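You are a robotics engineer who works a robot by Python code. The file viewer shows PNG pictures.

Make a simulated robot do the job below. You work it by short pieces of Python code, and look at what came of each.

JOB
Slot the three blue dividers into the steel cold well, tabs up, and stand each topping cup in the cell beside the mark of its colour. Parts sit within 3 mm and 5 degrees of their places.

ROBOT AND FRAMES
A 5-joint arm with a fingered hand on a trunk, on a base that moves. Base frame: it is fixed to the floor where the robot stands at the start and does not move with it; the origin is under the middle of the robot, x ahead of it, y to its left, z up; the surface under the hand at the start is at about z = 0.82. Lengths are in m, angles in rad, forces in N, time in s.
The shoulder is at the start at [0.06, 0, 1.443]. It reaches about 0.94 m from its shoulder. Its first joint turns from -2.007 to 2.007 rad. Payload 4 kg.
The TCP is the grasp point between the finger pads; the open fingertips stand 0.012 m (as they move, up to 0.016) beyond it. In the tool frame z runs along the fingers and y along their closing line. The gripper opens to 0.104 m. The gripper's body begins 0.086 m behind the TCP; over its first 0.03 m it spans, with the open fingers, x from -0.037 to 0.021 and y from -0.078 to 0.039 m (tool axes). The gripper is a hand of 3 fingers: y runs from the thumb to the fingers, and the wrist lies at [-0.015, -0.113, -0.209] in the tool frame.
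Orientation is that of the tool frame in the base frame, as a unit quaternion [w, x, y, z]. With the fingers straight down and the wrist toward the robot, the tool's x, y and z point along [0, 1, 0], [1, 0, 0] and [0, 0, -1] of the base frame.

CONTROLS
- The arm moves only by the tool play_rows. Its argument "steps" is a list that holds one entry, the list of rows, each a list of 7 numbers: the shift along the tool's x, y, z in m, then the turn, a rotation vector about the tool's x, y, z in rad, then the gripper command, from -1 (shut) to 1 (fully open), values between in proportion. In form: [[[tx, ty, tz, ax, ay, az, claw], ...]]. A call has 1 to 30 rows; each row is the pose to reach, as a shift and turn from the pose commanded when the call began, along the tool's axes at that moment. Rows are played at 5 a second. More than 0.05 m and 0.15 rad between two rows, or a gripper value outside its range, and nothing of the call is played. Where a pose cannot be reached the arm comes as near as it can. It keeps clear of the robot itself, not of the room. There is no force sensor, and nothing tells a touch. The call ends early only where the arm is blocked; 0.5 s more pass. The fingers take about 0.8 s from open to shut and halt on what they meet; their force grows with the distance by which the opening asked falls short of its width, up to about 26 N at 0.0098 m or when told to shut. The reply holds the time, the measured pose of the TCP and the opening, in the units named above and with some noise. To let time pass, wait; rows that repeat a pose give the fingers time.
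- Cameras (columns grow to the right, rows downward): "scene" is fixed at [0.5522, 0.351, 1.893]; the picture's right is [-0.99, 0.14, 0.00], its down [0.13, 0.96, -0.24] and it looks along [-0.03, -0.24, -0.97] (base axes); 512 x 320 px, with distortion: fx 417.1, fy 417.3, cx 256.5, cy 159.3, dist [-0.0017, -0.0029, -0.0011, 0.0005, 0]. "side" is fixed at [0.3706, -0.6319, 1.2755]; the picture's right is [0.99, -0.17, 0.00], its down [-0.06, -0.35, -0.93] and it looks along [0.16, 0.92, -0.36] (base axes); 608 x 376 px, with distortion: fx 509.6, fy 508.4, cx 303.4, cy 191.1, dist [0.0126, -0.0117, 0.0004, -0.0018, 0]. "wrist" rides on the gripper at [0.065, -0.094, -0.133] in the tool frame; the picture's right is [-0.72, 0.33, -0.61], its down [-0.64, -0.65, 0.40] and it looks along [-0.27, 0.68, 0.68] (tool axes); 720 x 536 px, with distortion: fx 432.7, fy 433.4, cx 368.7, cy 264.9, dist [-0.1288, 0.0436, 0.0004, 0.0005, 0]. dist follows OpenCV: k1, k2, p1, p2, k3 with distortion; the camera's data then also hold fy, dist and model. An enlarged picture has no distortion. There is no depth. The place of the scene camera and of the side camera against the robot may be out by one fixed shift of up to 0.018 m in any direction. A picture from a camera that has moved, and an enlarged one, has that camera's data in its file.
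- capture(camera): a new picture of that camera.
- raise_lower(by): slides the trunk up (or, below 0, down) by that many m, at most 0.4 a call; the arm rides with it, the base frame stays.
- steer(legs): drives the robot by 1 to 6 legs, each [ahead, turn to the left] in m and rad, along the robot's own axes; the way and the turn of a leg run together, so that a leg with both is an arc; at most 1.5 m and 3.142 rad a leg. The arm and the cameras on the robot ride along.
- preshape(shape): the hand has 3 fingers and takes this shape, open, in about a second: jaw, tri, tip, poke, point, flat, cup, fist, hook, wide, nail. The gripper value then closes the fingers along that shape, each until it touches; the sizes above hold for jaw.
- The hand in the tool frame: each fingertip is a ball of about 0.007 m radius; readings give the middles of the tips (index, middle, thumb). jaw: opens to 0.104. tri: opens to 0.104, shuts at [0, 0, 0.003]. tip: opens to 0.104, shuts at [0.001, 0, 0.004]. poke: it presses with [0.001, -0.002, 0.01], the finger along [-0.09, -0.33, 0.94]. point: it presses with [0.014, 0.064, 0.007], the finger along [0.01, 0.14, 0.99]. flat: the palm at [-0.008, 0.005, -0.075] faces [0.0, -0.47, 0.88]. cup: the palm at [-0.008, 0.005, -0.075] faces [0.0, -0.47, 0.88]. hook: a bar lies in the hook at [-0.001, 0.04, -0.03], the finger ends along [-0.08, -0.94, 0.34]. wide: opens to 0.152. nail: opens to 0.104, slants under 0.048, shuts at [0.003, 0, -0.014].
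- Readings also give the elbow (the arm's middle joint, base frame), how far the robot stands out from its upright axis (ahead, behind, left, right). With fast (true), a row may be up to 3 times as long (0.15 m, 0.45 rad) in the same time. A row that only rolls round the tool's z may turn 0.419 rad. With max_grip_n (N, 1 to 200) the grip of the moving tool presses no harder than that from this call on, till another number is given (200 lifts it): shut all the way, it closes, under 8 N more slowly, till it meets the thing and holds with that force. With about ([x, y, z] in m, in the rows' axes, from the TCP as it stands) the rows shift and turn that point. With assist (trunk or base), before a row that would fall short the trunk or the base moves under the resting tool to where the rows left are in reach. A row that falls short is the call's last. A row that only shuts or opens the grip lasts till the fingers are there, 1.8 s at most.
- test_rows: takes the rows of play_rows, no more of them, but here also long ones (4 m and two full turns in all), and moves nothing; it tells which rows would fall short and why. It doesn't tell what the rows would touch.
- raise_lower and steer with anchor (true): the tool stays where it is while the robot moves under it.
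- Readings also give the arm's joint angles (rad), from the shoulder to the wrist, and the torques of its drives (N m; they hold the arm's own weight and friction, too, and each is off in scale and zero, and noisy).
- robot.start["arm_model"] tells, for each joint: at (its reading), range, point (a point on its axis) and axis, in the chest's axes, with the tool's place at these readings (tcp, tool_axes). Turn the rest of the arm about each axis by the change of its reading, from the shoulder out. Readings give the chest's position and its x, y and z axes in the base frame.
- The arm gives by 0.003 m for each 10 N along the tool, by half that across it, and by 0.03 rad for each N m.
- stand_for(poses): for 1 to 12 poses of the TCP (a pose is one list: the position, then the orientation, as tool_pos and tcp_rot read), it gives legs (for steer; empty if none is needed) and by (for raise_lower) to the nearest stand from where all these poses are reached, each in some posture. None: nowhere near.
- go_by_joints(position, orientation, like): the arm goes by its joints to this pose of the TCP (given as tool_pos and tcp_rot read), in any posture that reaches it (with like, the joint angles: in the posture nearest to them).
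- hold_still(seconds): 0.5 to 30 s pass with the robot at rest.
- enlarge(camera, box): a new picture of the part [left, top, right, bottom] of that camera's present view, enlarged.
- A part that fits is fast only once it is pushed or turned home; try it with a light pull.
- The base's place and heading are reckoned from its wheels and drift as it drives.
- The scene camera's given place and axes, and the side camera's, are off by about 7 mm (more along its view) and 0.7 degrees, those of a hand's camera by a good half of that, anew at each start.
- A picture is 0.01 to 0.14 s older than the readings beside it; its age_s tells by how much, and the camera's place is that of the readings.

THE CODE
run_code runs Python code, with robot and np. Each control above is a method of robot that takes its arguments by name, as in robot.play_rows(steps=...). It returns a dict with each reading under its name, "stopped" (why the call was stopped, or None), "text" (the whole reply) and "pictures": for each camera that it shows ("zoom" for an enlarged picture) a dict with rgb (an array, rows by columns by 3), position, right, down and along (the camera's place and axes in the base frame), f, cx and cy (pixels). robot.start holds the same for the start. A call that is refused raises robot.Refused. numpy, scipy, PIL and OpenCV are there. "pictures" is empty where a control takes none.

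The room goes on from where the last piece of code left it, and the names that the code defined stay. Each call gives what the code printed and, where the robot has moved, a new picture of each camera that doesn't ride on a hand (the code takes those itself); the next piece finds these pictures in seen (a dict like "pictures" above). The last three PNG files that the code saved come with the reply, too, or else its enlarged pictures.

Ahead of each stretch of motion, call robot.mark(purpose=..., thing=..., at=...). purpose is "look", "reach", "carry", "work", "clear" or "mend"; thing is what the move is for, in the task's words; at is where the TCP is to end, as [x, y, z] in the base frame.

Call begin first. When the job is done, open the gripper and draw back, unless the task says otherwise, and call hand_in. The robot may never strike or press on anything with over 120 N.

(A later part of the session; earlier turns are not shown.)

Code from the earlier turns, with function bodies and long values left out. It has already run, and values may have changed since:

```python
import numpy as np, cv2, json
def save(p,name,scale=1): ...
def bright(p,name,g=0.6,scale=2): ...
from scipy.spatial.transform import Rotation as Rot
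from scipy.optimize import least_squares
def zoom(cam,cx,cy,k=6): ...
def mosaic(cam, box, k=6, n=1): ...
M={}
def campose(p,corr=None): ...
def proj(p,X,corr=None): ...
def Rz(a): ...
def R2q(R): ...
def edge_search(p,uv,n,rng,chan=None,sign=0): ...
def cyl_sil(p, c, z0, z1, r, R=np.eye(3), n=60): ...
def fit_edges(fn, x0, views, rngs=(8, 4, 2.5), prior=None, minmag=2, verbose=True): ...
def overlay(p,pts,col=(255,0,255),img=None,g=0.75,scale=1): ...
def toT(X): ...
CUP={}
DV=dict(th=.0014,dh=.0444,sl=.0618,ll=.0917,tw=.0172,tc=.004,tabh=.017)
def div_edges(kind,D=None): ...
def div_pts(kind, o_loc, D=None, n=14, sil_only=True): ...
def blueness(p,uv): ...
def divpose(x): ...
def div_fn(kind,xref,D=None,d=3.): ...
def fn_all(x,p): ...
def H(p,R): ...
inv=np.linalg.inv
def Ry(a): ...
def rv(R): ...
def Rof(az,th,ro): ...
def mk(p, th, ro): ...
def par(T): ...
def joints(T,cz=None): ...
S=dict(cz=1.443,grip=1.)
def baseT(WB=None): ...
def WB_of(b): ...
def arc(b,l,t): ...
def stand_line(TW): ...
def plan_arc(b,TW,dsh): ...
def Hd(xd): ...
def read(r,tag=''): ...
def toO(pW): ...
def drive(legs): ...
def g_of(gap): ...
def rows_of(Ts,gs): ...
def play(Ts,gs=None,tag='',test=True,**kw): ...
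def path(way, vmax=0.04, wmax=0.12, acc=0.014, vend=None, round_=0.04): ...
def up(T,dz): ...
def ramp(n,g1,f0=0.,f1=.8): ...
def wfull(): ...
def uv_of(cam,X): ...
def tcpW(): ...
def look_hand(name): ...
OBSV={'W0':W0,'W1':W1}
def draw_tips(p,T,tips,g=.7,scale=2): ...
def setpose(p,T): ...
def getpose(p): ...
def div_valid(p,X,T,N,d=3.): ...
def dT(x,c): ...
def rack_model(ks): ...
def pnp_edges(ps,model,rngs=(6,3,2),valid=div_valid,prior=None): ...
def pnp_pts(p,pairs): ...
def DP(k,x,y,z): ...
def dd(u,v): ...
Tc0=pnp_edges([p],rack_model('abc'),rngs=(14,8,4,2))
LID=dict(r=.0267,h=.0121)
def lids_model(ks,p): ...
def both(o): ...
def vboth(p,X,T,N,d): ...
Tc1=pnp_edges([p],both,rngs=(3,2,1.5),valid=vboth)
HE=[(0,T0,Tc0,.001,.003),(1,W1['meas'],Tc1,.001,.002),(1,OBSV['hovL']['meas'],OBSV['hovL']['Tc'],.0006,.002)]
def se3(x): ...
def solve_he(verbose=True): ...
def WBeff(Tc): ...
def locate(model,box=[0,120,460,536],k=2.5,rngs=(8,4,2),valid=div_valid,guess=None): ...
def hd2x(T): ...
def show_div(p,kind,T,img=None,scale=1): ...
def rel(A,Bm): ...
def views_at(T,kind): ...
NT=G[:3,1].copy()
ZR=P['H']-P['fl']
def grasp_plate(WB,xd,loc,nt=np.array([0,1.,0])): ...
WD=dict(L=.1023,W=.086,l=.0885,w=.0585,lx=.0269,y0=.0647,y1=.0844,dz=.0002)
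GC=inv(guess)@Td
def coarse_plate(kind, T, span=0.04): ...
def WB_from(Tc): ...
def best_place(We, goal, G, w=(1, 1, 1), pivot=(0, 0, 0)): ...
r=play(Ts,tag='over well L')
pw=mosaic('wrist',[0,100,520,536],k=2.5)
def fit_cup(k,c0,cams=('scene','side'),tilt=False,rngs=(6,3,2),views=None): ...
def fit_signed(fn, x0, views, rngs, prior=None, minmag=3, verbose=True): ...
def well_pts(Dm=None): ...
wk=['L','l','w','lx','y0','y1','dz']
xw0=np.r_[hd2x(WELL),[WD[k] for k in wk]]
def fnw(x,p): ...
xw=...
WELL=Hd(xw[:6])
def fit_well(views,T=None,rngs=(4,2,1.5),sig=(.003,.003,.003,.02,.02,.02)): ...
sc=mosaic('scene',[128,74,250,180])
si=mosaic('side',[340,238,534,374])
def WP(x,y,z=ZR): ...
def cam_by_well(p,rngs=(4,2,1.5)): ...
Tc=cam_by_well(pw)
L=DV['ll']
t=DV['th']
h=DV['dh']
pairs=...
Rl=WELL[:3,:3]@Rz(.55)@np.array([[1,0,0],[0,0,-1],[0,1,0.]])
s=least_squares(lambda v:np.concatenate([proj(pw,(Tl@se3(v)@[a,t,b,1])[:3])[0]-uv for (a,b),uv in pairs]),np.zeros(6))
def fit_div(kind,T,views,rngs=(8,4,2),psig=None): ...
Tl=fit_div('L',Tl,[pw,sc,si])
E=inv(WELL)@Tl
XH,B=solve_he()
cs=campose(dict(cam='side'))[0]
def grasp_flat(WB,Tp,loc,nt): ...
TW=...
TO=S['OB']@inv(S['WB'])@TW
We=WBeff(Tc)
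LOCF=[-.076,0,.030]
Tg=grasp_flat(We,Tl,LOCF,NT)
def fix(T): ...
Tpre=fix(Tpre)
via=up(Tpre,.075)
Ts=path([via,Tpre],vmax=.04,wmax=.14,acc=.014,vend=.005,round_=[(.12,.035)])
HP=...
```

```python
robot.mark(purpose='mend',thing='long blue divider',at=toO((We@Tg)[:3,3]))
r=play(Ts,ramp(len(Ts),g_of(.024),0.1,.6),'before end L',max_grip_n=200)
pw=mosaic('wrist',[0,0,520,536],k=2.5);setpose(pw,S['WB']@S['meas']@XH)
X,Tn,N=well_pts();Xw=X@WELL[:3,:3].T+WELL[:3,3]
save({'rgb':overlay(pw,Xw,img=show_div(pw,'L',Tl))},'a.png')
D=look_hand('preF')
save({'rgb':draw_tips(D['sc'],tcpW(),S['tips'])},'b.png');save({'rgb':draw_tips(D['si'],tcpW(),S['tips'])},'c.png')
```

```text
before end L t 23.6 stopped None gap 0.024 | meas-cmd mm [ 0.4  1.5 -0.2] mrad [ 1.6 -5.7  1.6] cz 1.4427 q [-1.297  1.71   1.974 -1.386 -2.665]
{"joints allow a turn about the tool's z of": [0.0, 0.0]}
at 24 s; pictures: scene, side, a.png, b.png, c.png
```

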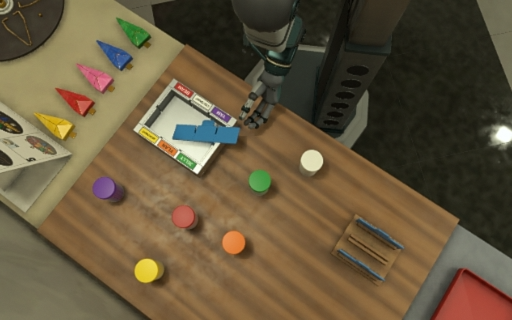

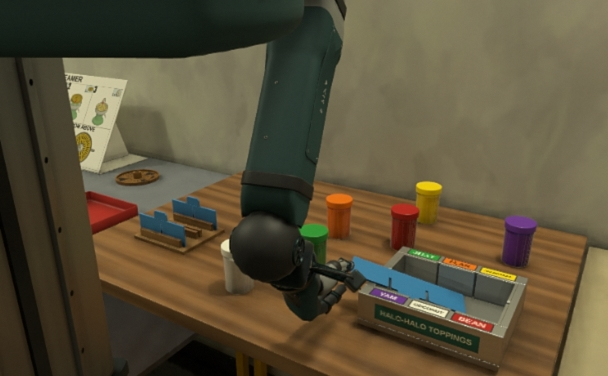

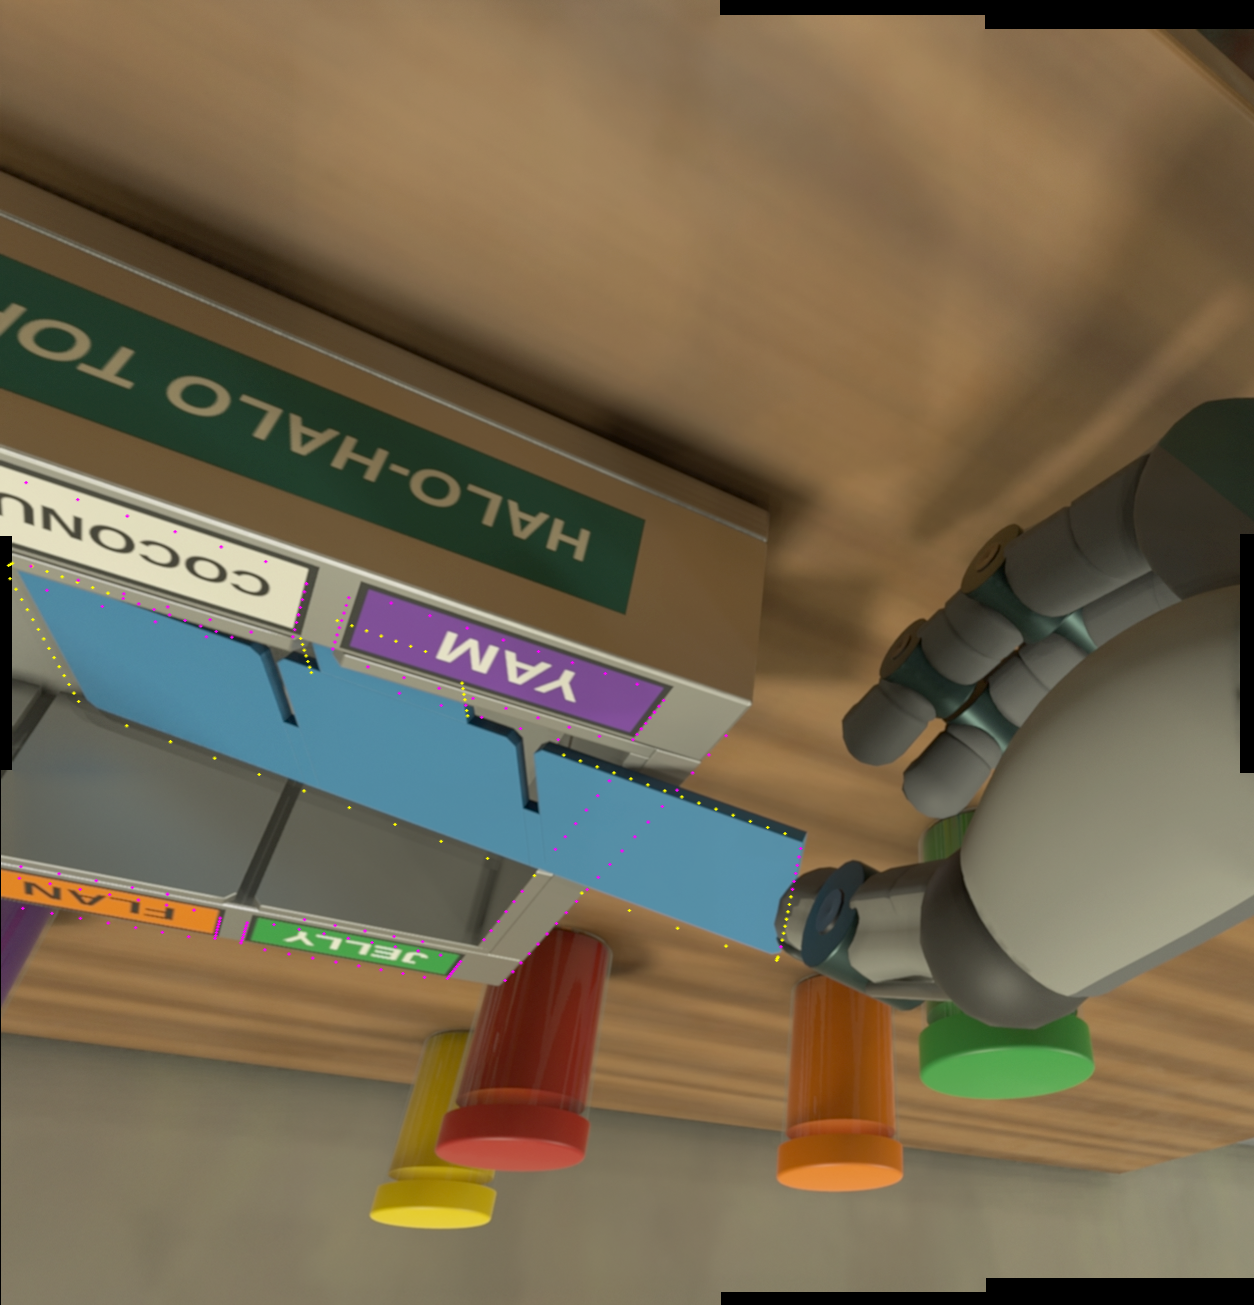

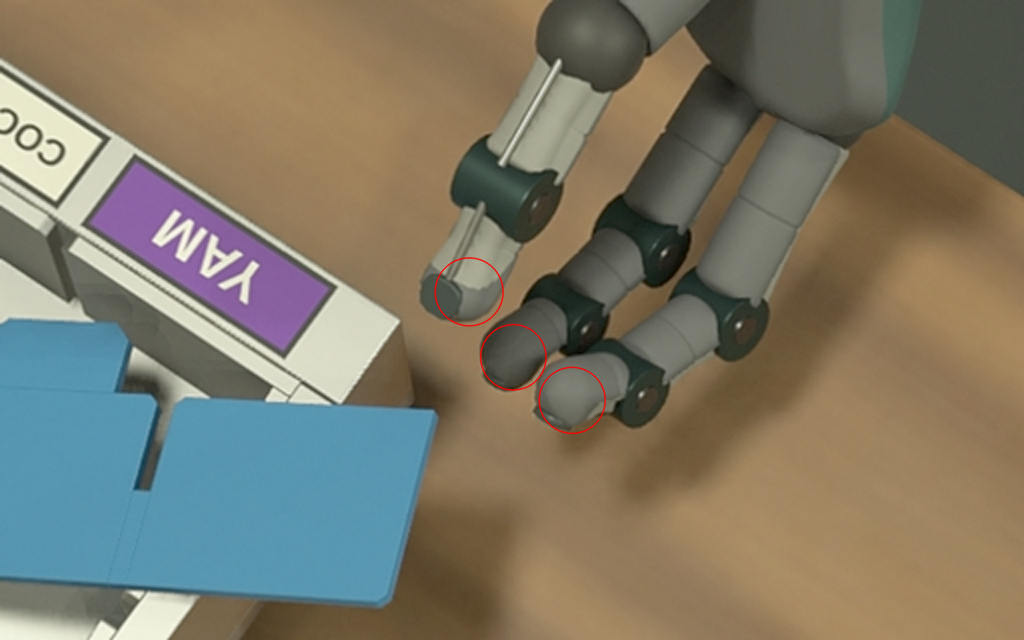

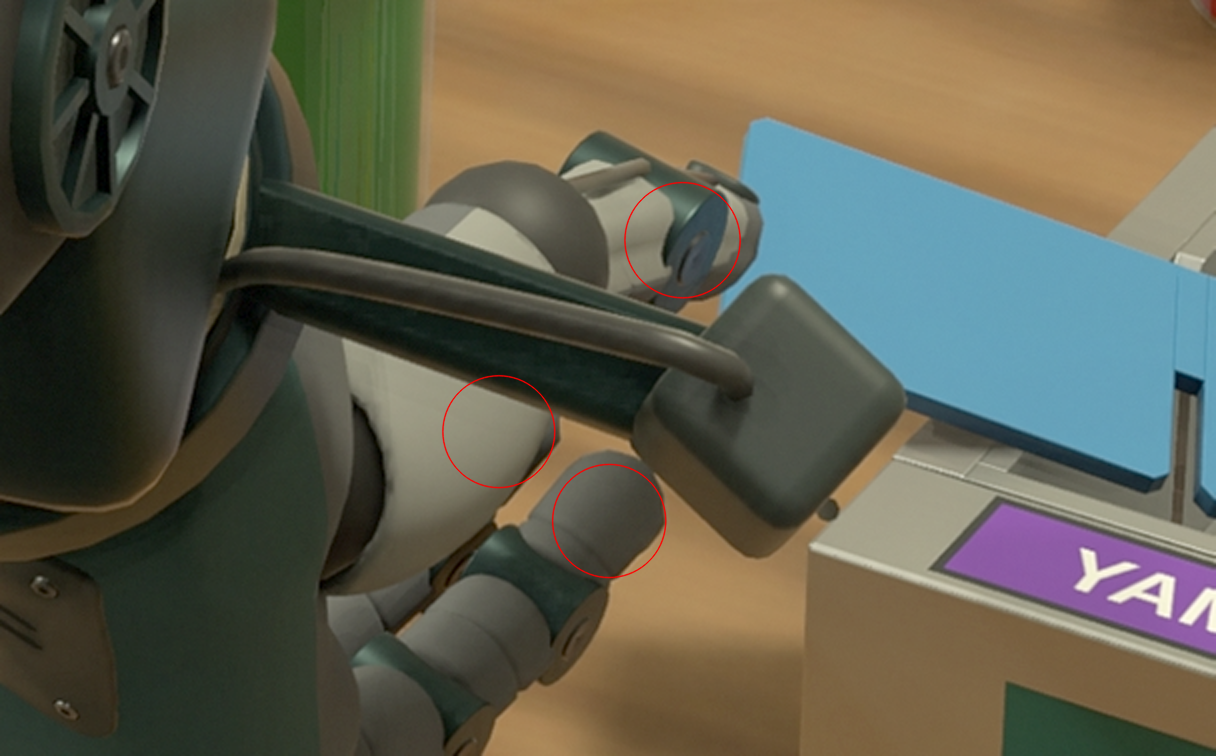

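```python
pnp_pts(pw,[(WP(-WD['L'],-.086),(752,704)),(WP(-WD['L'],.086),(500,985)),(WP(-.0869,-.0844),(672,686)),(WP(-.0331,-.0844),(360,582)),(WP(-.0331,-.0647),(339,647)),(WP(-.0269,-.0844),(319,567)),(WP(-.0331,.0844),(246,940)),(WP(-.0869,.0844),(449,976)),(WP(-WD['L'],-.086,-.0105),(770,512))])
Tc=cam_by_well(pw,rngs=(3,2,1.5))
sc=mosaic('scene',[165,110,250,163])
Tl2=fit_div('L',Tl,[pw],rngs=(4,2));print('wrist only',rel(Tl,Tl2))
Tl3=fit_div('L',Tl,[pw,sc,D['si']],rngs=(4,2));print('all',rel(Tl,Tl3))
HE.append((2,S['meas'].copy(),Tc,.0006,.002));XH,B=solve_he();S['WB']=B[2];print(baseT().round(4))
TW=Tc@inv(XH)
save({'rgb':draw_tips(pw,TW,S['tips'],scale=1)},'a.png');save({'rgb':draw_tips(D['sc'],TW,S['tips'])},'b.png')
print(S['tips'],(inv(Tl3)@TW).round(4))
```

```text
pnp [-0.7  1.9  0.1  0.8  1.4 -0.6  0.5 -0.9  0.4 -0.  -0.8  0.  -0.4 -0.
  0.7 -0.8 -1.4 -0.3]
  signed fit: [('wrist', 134, 0.13)]
  seen-reckoned mm [ 0.8 -0.   2. ] mrad [-3.2 -1.9  1.8]
  edge fit: [('wrist', 55, 0.1)]
wrist only mm [-0.13  0.08 -0.05] deg [0.09 0.05 0.08]
  edge fit: [('wrist', 53, 0.28), ('scene', 96, 0.34), ('side', 21, 0.11)]
all mm [0.22 0.11 0.2 ] deg [ 0.13 -0.06  0.  ]
x [ 0.002   0.0026 -0.0018 -0.0018 -0.0062  0.0066  0.0013 -0.0012 -0.0019] sd [0.0003 0.0003 0.0003 0.0011 0.001  0.0013 0.0009 0.0008 0.0004]
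res [-0.   0.  -1.1 -0.2  0.4 -0.  -0.3 -0.1  0.1 -3.6 -2.6  0.7  0.3 -0.6
  1.   0.2  0.3 -0.4 -0.2  0.7 -0.5  0.3  0.6 -0.2 -0.7 -0.8  1.1 -0.1
  0.1 -0.5 -0.4 -1.4  2.3 -0.2 -0.   0.5  0.8  0.6 -0.1  0.1  1.1 -0.8
 -0.1  0.7 -1.7  0.8  0.2 -0.7  1.6  0.9 -0.1  0.1  0.8 -0.6 -0.4 -0.3
  1.3 -0.6 -2.   0.7 -0.5 -1.   0.8]
[ 0.3921 -0.0362  0.4823]
[[ 0.0069  0.0192  0.0037]
 [-0.0114  0.0194  0.0041]
 [-0.0006 -0.0204  0.0031]] [[ 0.8659 -0.0443  0.4982 -0.1055]
 [ 0.0077 -0.9948 -0.1018  0.0055]
 [ 0.5001  0.092  -0.861   0.0659]
 [ 0.      0.      0.      1.    ]]
at 24 s; pictures: a.png, b.png
```

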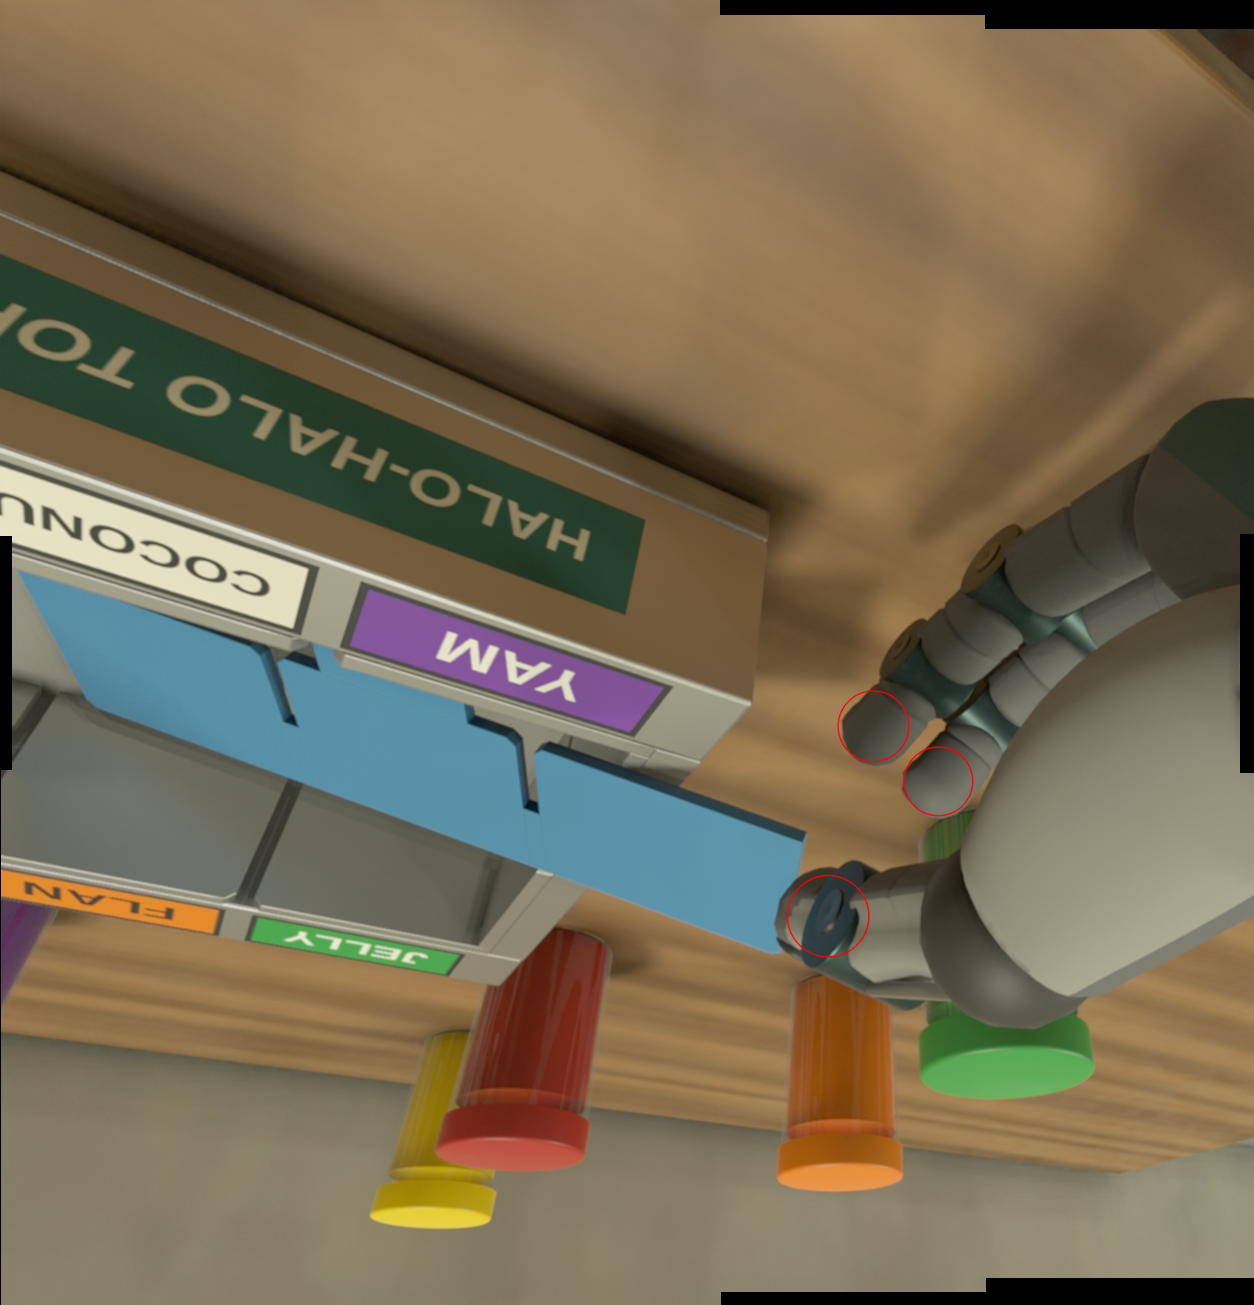

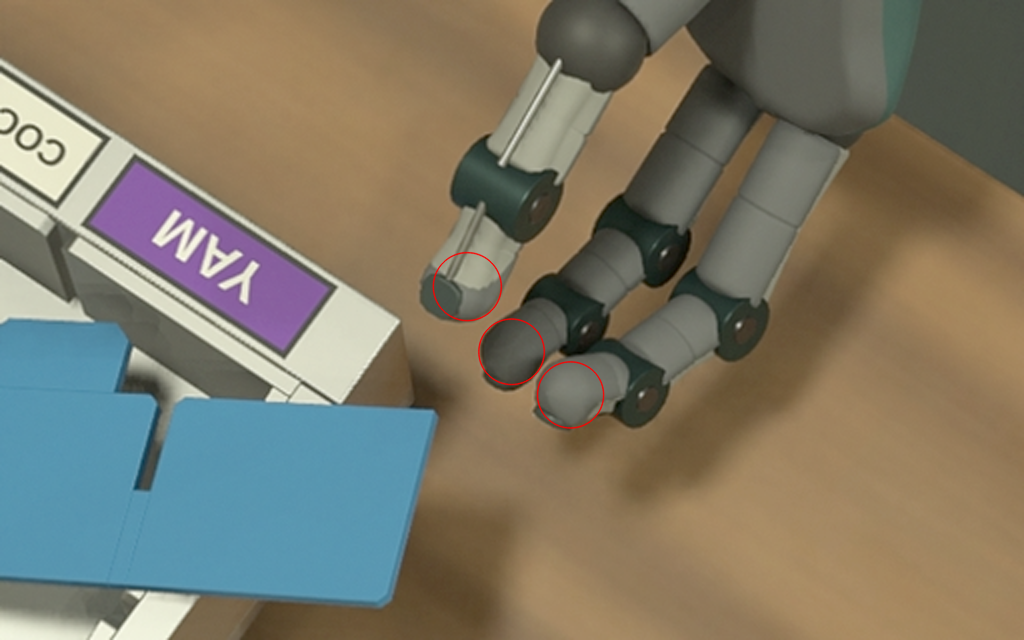

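```python
Tl=Tl3;G=XH@GC;NT=G[:3,1].copy();c_=NT@G[:3,3];print(NT,c_)
We=WBeff(Tc)
Tg=grasp_flat(We,Tl,[-.076,c_,.030],NT)
A=inv(WELL)@We@Tg;print((np.array([[.006,.019,.004],[.006,.007,.004],[-.011,.007,.004]])@A[:3,:3].T+A[:3,3]).round(4))
mid_=fix(inv(We)@Tl@H([-.076-.016,c_,.030+.02],(inv(Tl)@We@Tg)[:3,:3]))
Ts=path([mid_,Tg],vmax=.012,wmax=.05,acc=.006,round_=.01);print(len(Ts))
robot.mark(purpose='mend',thing='long blue divider',at=toO((We@Tg)[:3,3]))
r=play(Ts,tag='at end L')
pw=mosaic('wrist',[0,100,480,536],k=2.5);setpose(pw,We@S['cmd']@XH)
Tc=cam_by_well(pw,rngs=(8,4,2,1.5))
Tl2=fit_div('L',Tl,[pw],rngs=(4,2));print('plate moved',rel(Tl,Tl2))
A=inv(Tl2)@Tc@inv(XH);print(A.round(4),(S['tips']@A[:3,:3].T+A[:3,3]).round(4))
D=look_hand('atF');TW=Tc@inv(XH)
save({'rgb':draw_tips(pw,TW,S['tips'],scale=1)},'a.png');save({'rgb':draw_tips(D['sc'],TW,S['tips'])},'b.png');save({'rgb':draw_tips(D['si'],TW,S['tips'])},'c.png')
```

```text
[0.01385656 0.99601401 0.08811406] -0.0013062545076345327
   [2.30094822 3.64182891] 2.8646886820774633e-24 33.22771996532367
   [ 2.30094822 -2.6413564 ] 1.4606695594362422e-25 33.2277199653966
[[-0.1169 -0.0481  0.0345]
 [-0.1124 -0.0471  0.0456]
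 [-0.128  -0.0442  0.0516]]
6
at end L t 25.1 stopped None gap 0.024 | meas-cmd mm [0.6 1.2 1.3] mrad [ 0.9 -5.6  4.5] cz 1.4427 q [-1.253  1.691  1.866 -1.258 -2.648]
{"joints allow a turn about the tool's z of": [0.0, 0.0]}
  signed fit: [('wrist', 149, 0.17)]
  seen-reckoned mm [ 0.2 -0.6 -1.4] mrad [-1.7 -0.9 -0.7]
  edge fit: [('wrist', 70, 0.05)]
plate moved mm [-0.4  -0.11 -0.27] deg [-0.11  0.13  0.03]
[[ 0.8368 -0.0552  0.5447 -0.0754]
 [-0.01   -0.9963 -0.0856 -0.002 ]
 [ 0.5474  0.0662 -0.8343  0.0307]
 [ 0.      0.      0.      1.    ]] [[-0.0687 -0.0215  0.0327]
 [-0.0838 -0.0216  0.0224]
 [-0.0731  0.0181  0.0265]]
at 25 s; pictures: scene, side, a.png, b.png, c.png
```

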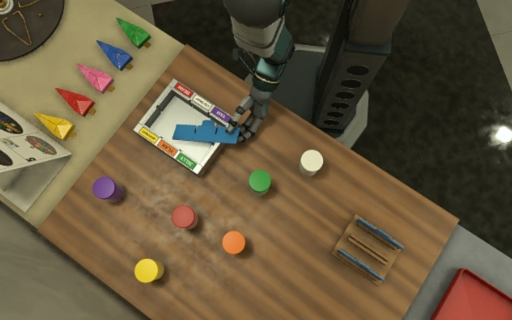

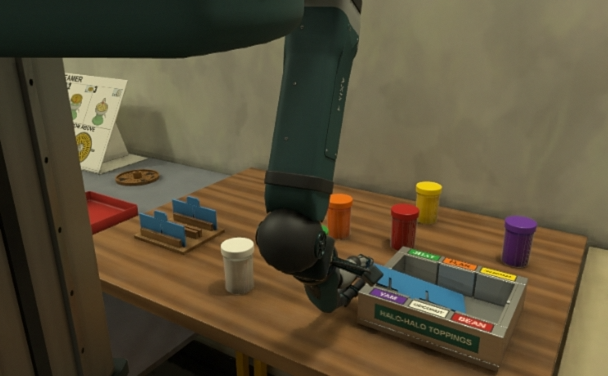

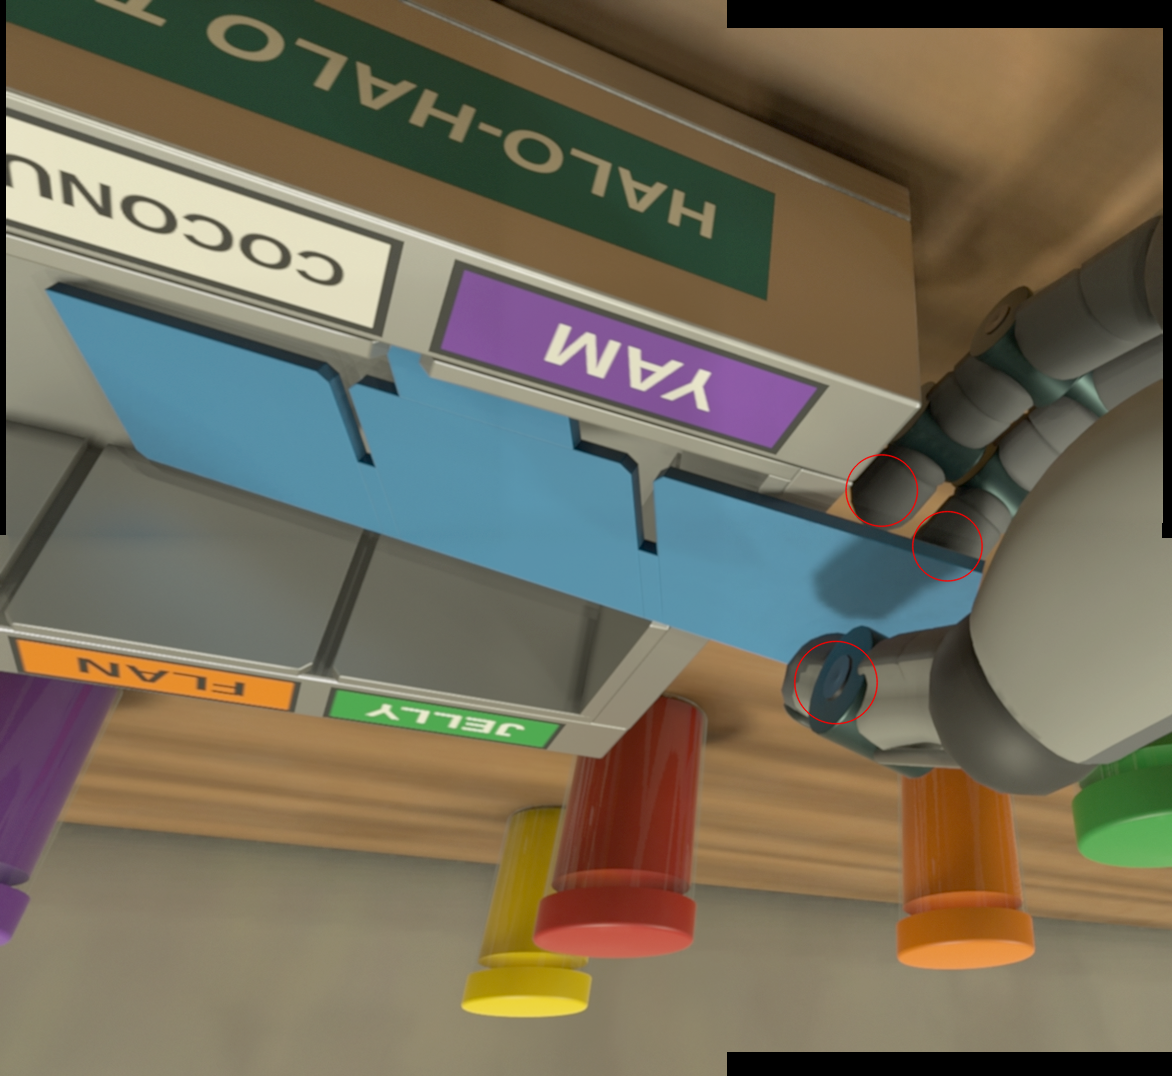

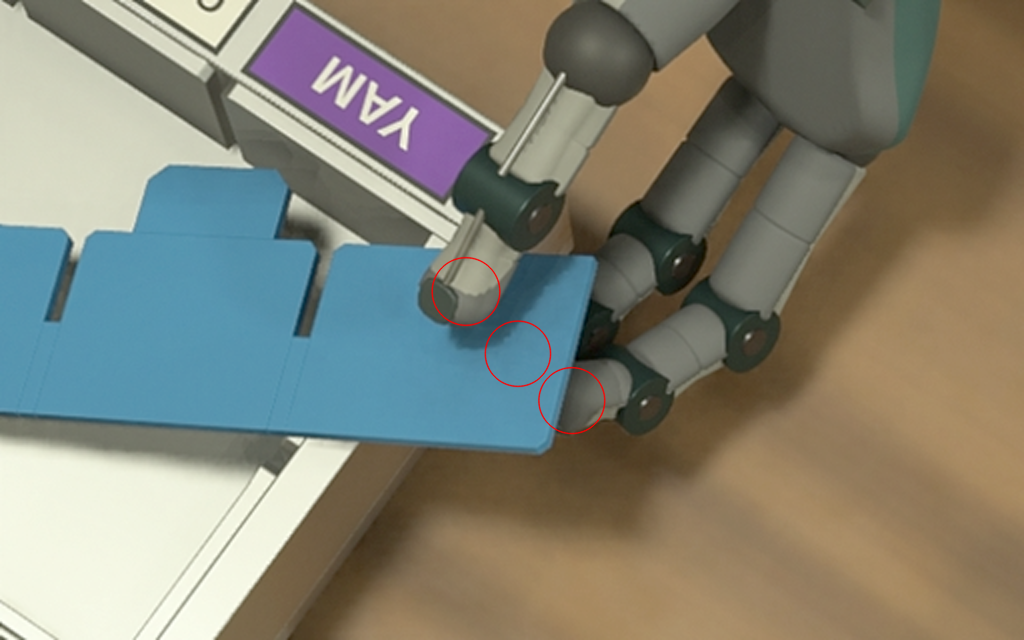

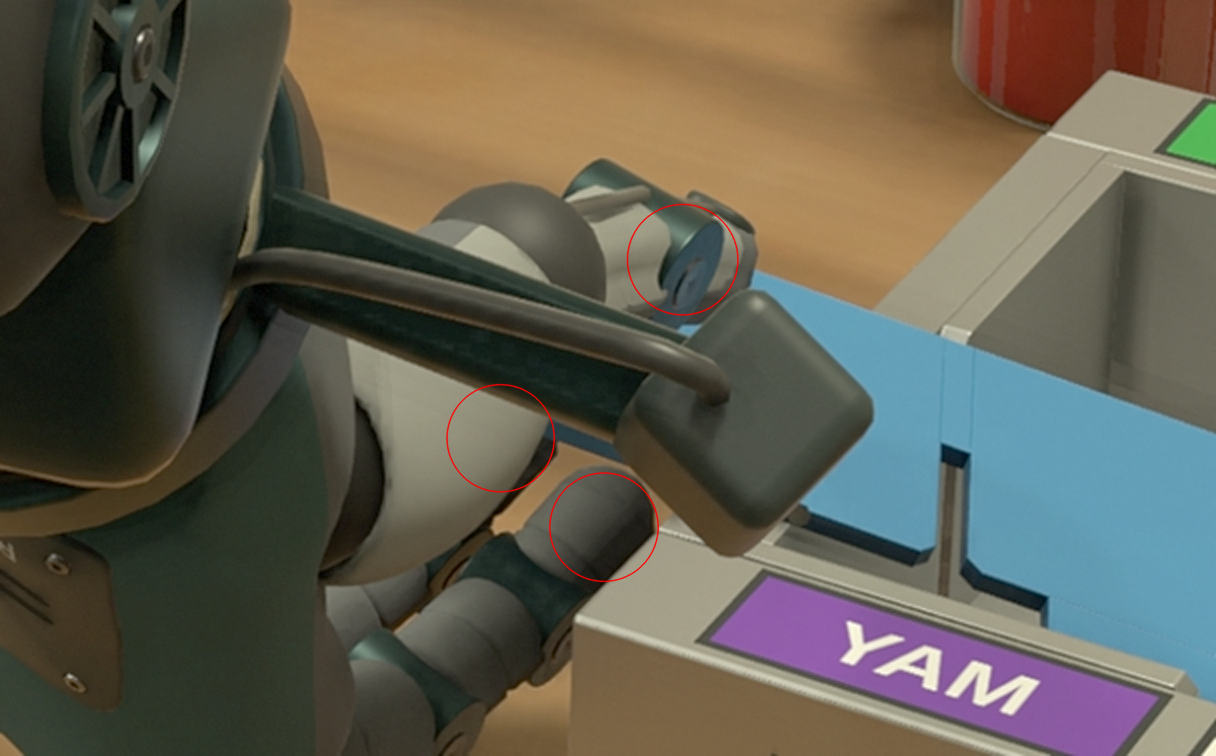

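```python
We=WBeff(Tc);Tl=Tl2
T1=S['cmd'].copy();T1[:3,3]+=We[:3,:3].T@Tl[:3,1]*.0022;T1=fix(T1)
robot.mark(purpose='mend',thing='long blue divider',at=toO((We@T1)[:3,3]))
r=play([T1,T1,T1],[g_of(.018),g_of(.008),-1.],'grip end L')
print(S['tips'])
pw=mosaic('wrist',[0,100,480,536],k=2.5);setpose(pw,We@S['cmd']@XH)
Tc=cam_by_well(pw,rngs=(8,4,2,1.5))
Td=fit_div('L',Tl,[pw],rngs=(14,8,4,2));print('plate moved',rel(Tl,Td))
GC=inv(Tc)@Td;G=XH@GC;print(G.round(4))
save({'rgb':show_div(pw,'L',Td)},'a.png')
```

```text
grip end L t 27.0 stopped None gap 0.0061 | meas-cmd mm [-0.3  1.   0.4] mrad [-0.4 -5.1  5.9] cz 1.4427 q [-1.253  1.686  1.873 -1.26  -2.648]
{"joints allow a turn about the tool's z of": [0.0, 0.0]}
[[ 0.0096  0.0056  0.0018]
 [-0.0097  0.0074  0.0035]
 [ 0.0021 -0.0046  0.0016]]
  signed fit: [('wrist', 149, 0.16)]
  seen-reckoned mm [ 0.5  0.2 -0.8] mrad [-1.6 -1.7 -0.9]
  edge fit: [('wrist', 32, 0.17)]
plate moved mm [ 0.97  1.4  -0.42] deg [-3.87 -1.09  3.92]
[[ 0.8427 -0.1027  0.5285  0.047 ]
 [-0.1222 -0.9925  0.002  -0.008 ]
 [ 0.5244 -0.0663 -0.8489  0.0674]
 [ 0.      0.      0.      1.    ]]
at 27 s; pictures: scene, side, a.png
```

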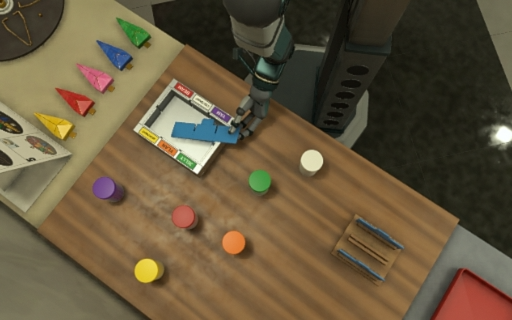

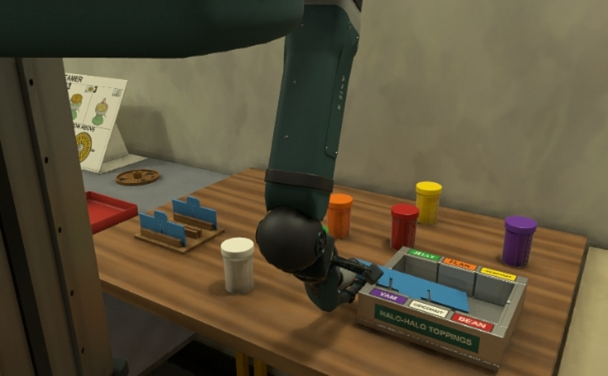

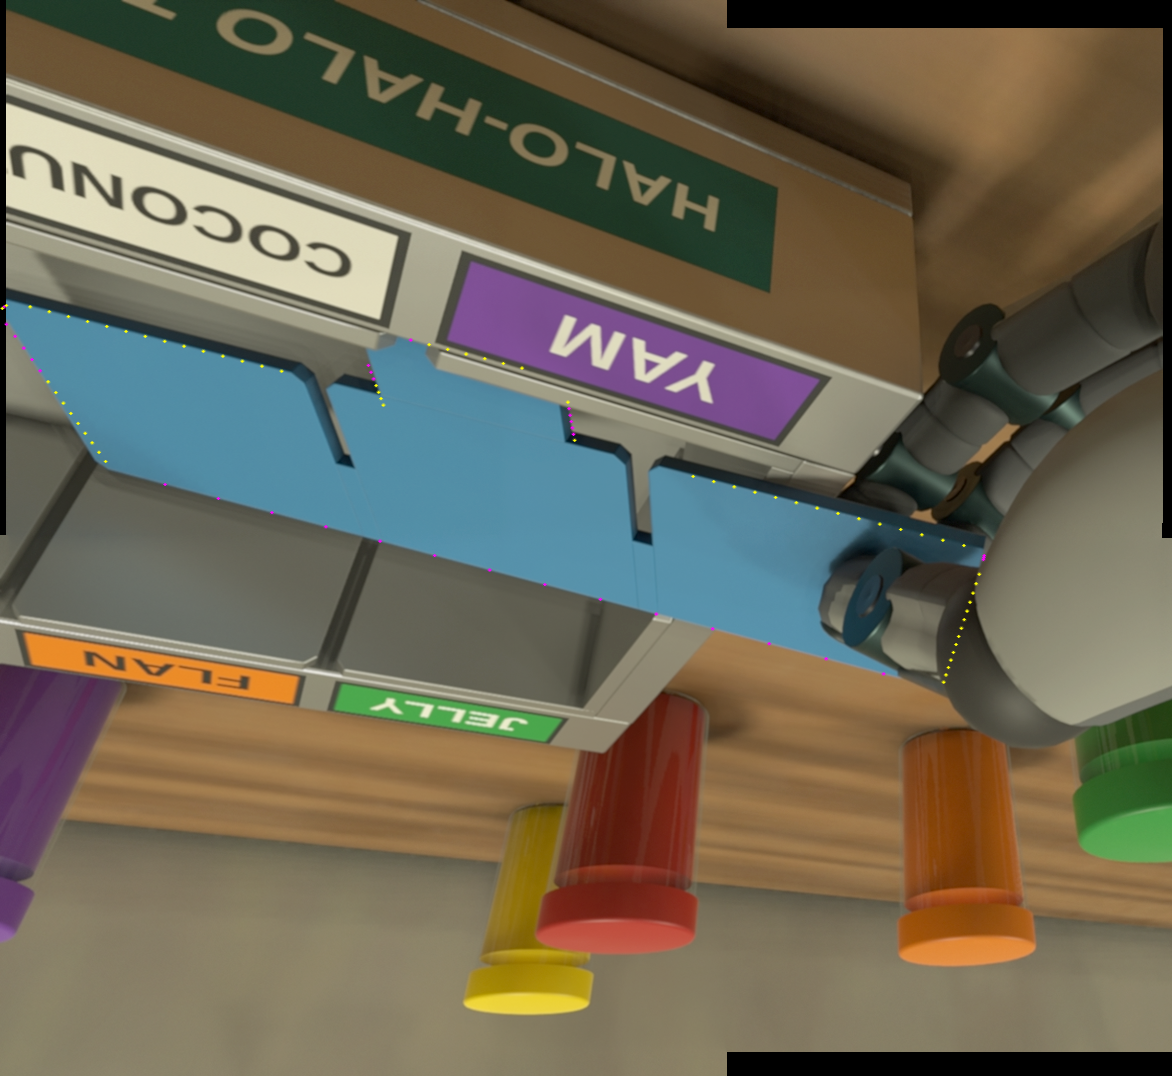

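```python
sc=mosaic('scene',[165,105,262,160]);si=mosaic('side',[310,245,480,320])
L=DV['ll'];t=DV['th'];h=DV['dh']
pairs=[((L,t,.002),(103,467)),((.028,t,.0225),(354,468)),((-.0321,t,.0225),(653,546)),((-.017,t,h),(568,446)),((.017,t,h),(382,394)),((-L,-t,h),(984,537)),((-.0342,t,h),(664,467))]
s=least_squares(lambda v:np.concatenate([proj(pw,(Td@se3(v)@[*X,1])[:3])[0]-uv for X,uv in pairs]),np.zeros(6));print(s.fun.round(1));Td=Td@se3(s.x)
Td=fit_div('L',Td,[pw,sc,si],rngs=(8,4,2));print('plate moved',rel(Tl,Td))
GC=inv(Tc)@Td;G=XH@GC;print(G.round(4));print('tips on plate',(S['tips']@inv(G)[:3,:3].T+inv(G)[:3,3]).round(4))
E=inv(WELL)@Td
for a,b in[(-L,0),(-L,h),(L,0),(L,h),(-.013,.062),(.013,.062)]: print(a,b,(E@[a,0,b,1])[:3].round(4))
save({'rgb':show_div(sc,'L',Td,scale=2)},'a.png');save({'rgb':show_div(si,'L',Td,scale=1.3)},'b.png')
bright(zoom('wrist',390,350,4),'c.png',.6,1.5)
```

```text
[-2.1 -2.4  3.5  2.1  0.6  1.1 -1.9 -3.   2.4  2.8  1.6 -0.6 -4.  -0.2]
  edge fit: [('wrist', 55, 0.24), ('scene', 87, 0.33), ('side', 48, 0.58)]
plate moved mm [0.76 3.28 2.48] deg [-0.63 -0.17  3.33]
[[ 0.8358 -0.0636  0.5453  0.0484]
 [-0.1125 -0.992   0.0568 -0.0096]
 [ 0.5373 -0.1088 -0.8363  0.0647]
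 [ 0.      0.      0.      1.    ]]
tips on plate [[-0.068  -0.0058  0.0323]
 [-0.0834 -0.0066  0.0205]
 [-0.0732  0.0048  0.0278]]
-0.0917 0 [-0.1395 -0.03    0.0627]
-0.0917 0.045 [-0.1226 -0.0713  0.0568]
0.0917 0 [0.0217 0.043  0.0146]
0.0917 0.045 [0.0386 0.0017 0.0088]
-0.013 0.062 [-0.047  -0.0555  0.034 ]
0.013 0.062 [-0.0242 -0.0452  0.0272]
at 27 s; pictures: a.png, b.png, c.png
```

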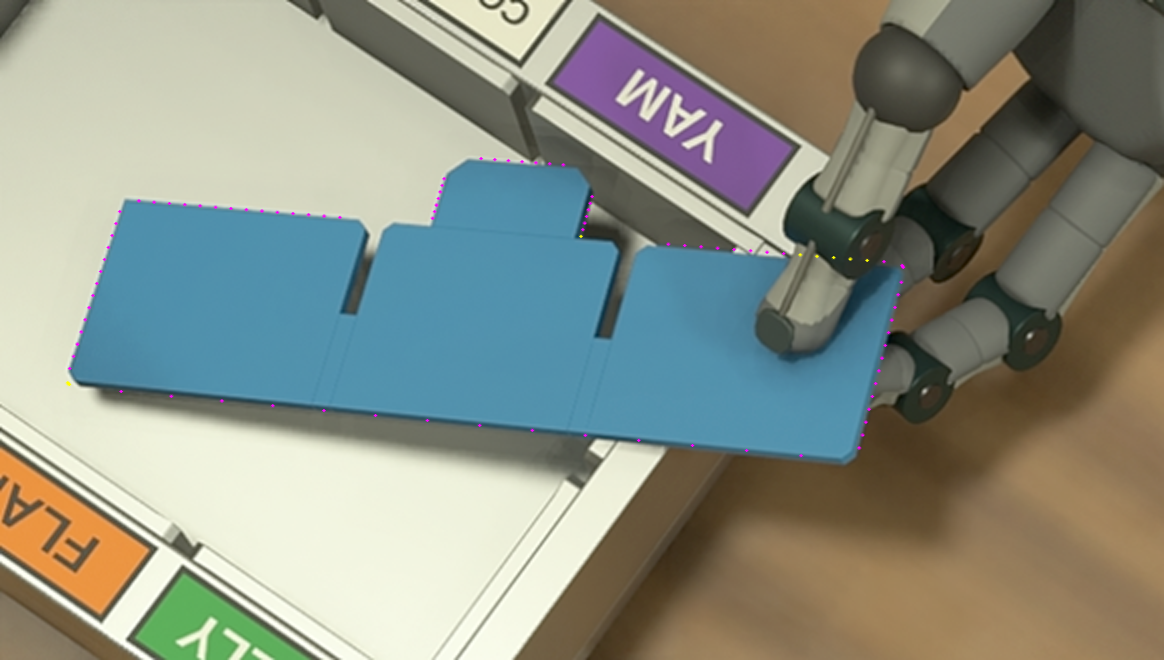

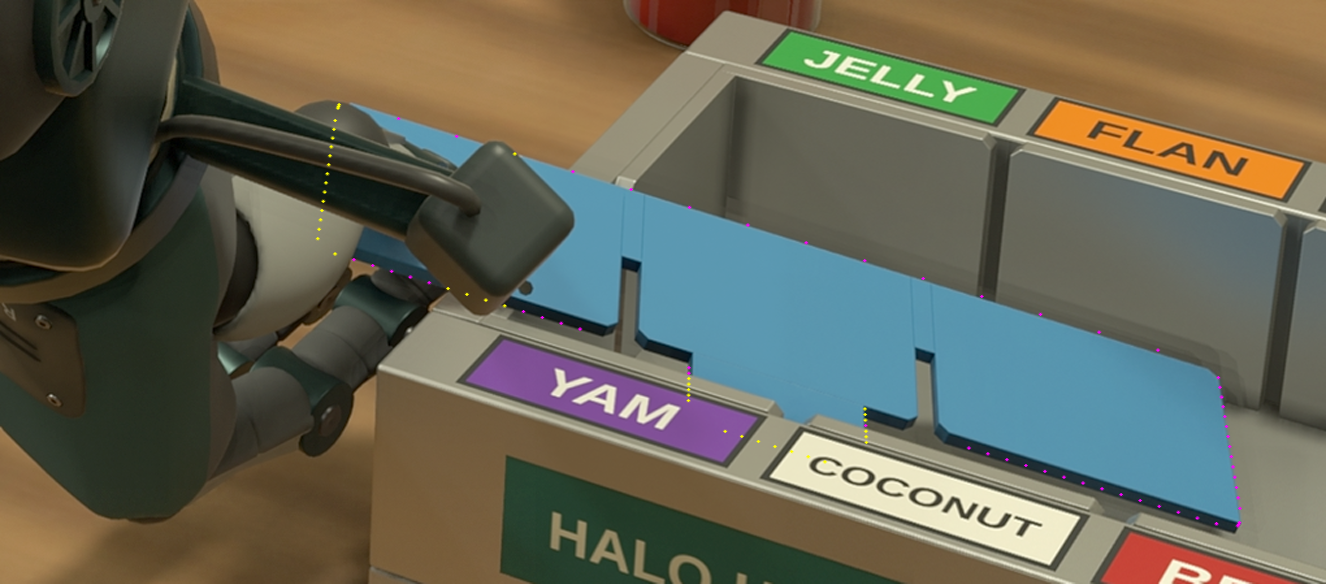

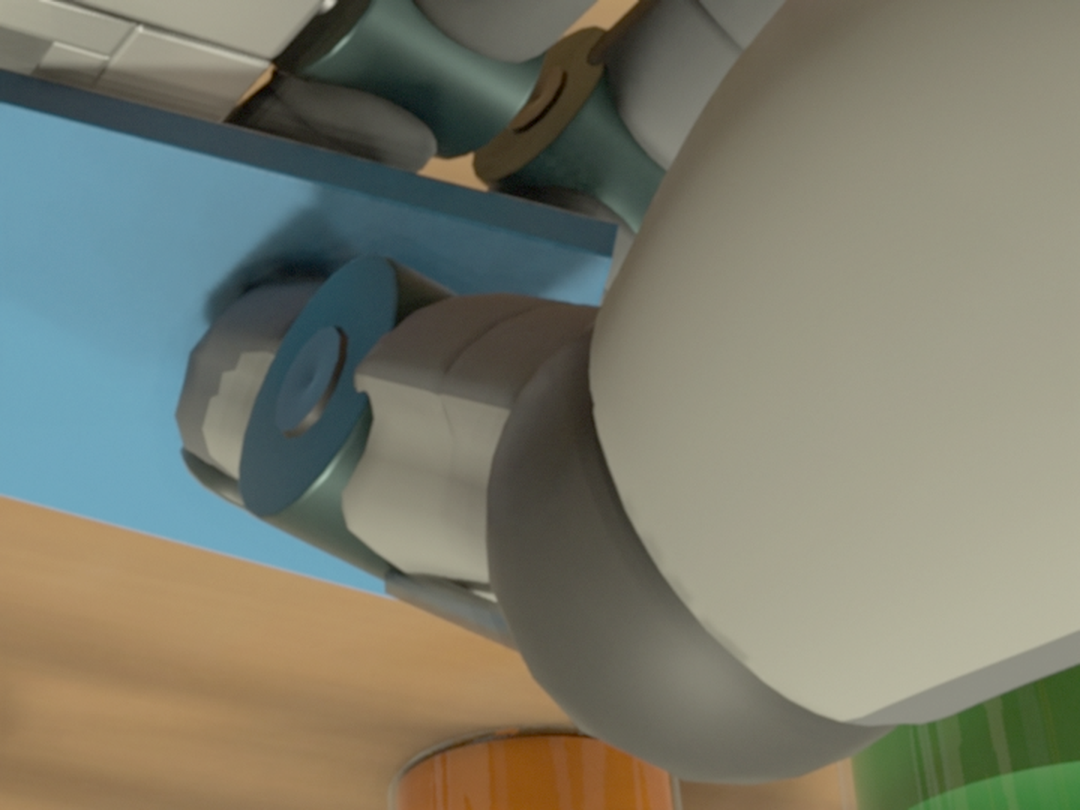

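```python
We=WBeff(Tc)
T1=S['cmd'].copy();T1[:3,3]+=We[:3,:3].T@(WELL[:3,1]*.004)+[0,0,.105];T1=fix(T1)
Ts=path([T1],vmax=.02,acc=.005);print(len(Ts))
robot.mark(purpose='mend',thing='long blue divider',at=toO((We@T1)[:3,3]))
r=play(Ts,tag='lift end L');print(S['tips'])
pw=mosaic('wrist',[0,100,480,536],k=2.5);setpose(pw,We@S['cmd']@XH)
Tc=getpose(pw)
sc,si=views_at(Tc@GC,'L')
Td=fit_div('L',Tc@GC,[sc,si],rngs=(30,20,12,6,3,2),psig=np.array([.005,.005,.005,.15,.15,.15]))
print('in-hand change',rel(GC,inv(Tc)@Td))
save({'rgb':show_div(pw,'L',Td)},'a.png');save({'rgb':show_div(sc,'L',Td,scale=2)},'b.png');save({'rgb':show_div(si,'L',Td,scale=1.3)},'c.png')
```

```text
9
lift end L t 29.0 stopped None gap 0.0056 | meas-cmd mm [-0.3  2.  -1. ] mrad [-1.8 -1.9  4.6] cz 1.4427 q [-1.251  1.382  2.187 -1.269 -2.648]
{"joints allow a turn about the tool's z of": [0.0, 0.0]}
[[ 0.0011  0.0075  0.0025]
 [-0.0107  0.0049  0.0023]
 [ 0.0019 -0.0041  0.0012]]
  edge fit: [('scene', 9, 0.14), ('side', 5, 0.46)]
in-hand change mm [ 8.69 -0.87  4.52] deg [-5.74 -6.82  8.11]
at 29 s; pictures: scene, side, a.png, b.png, c.png
```

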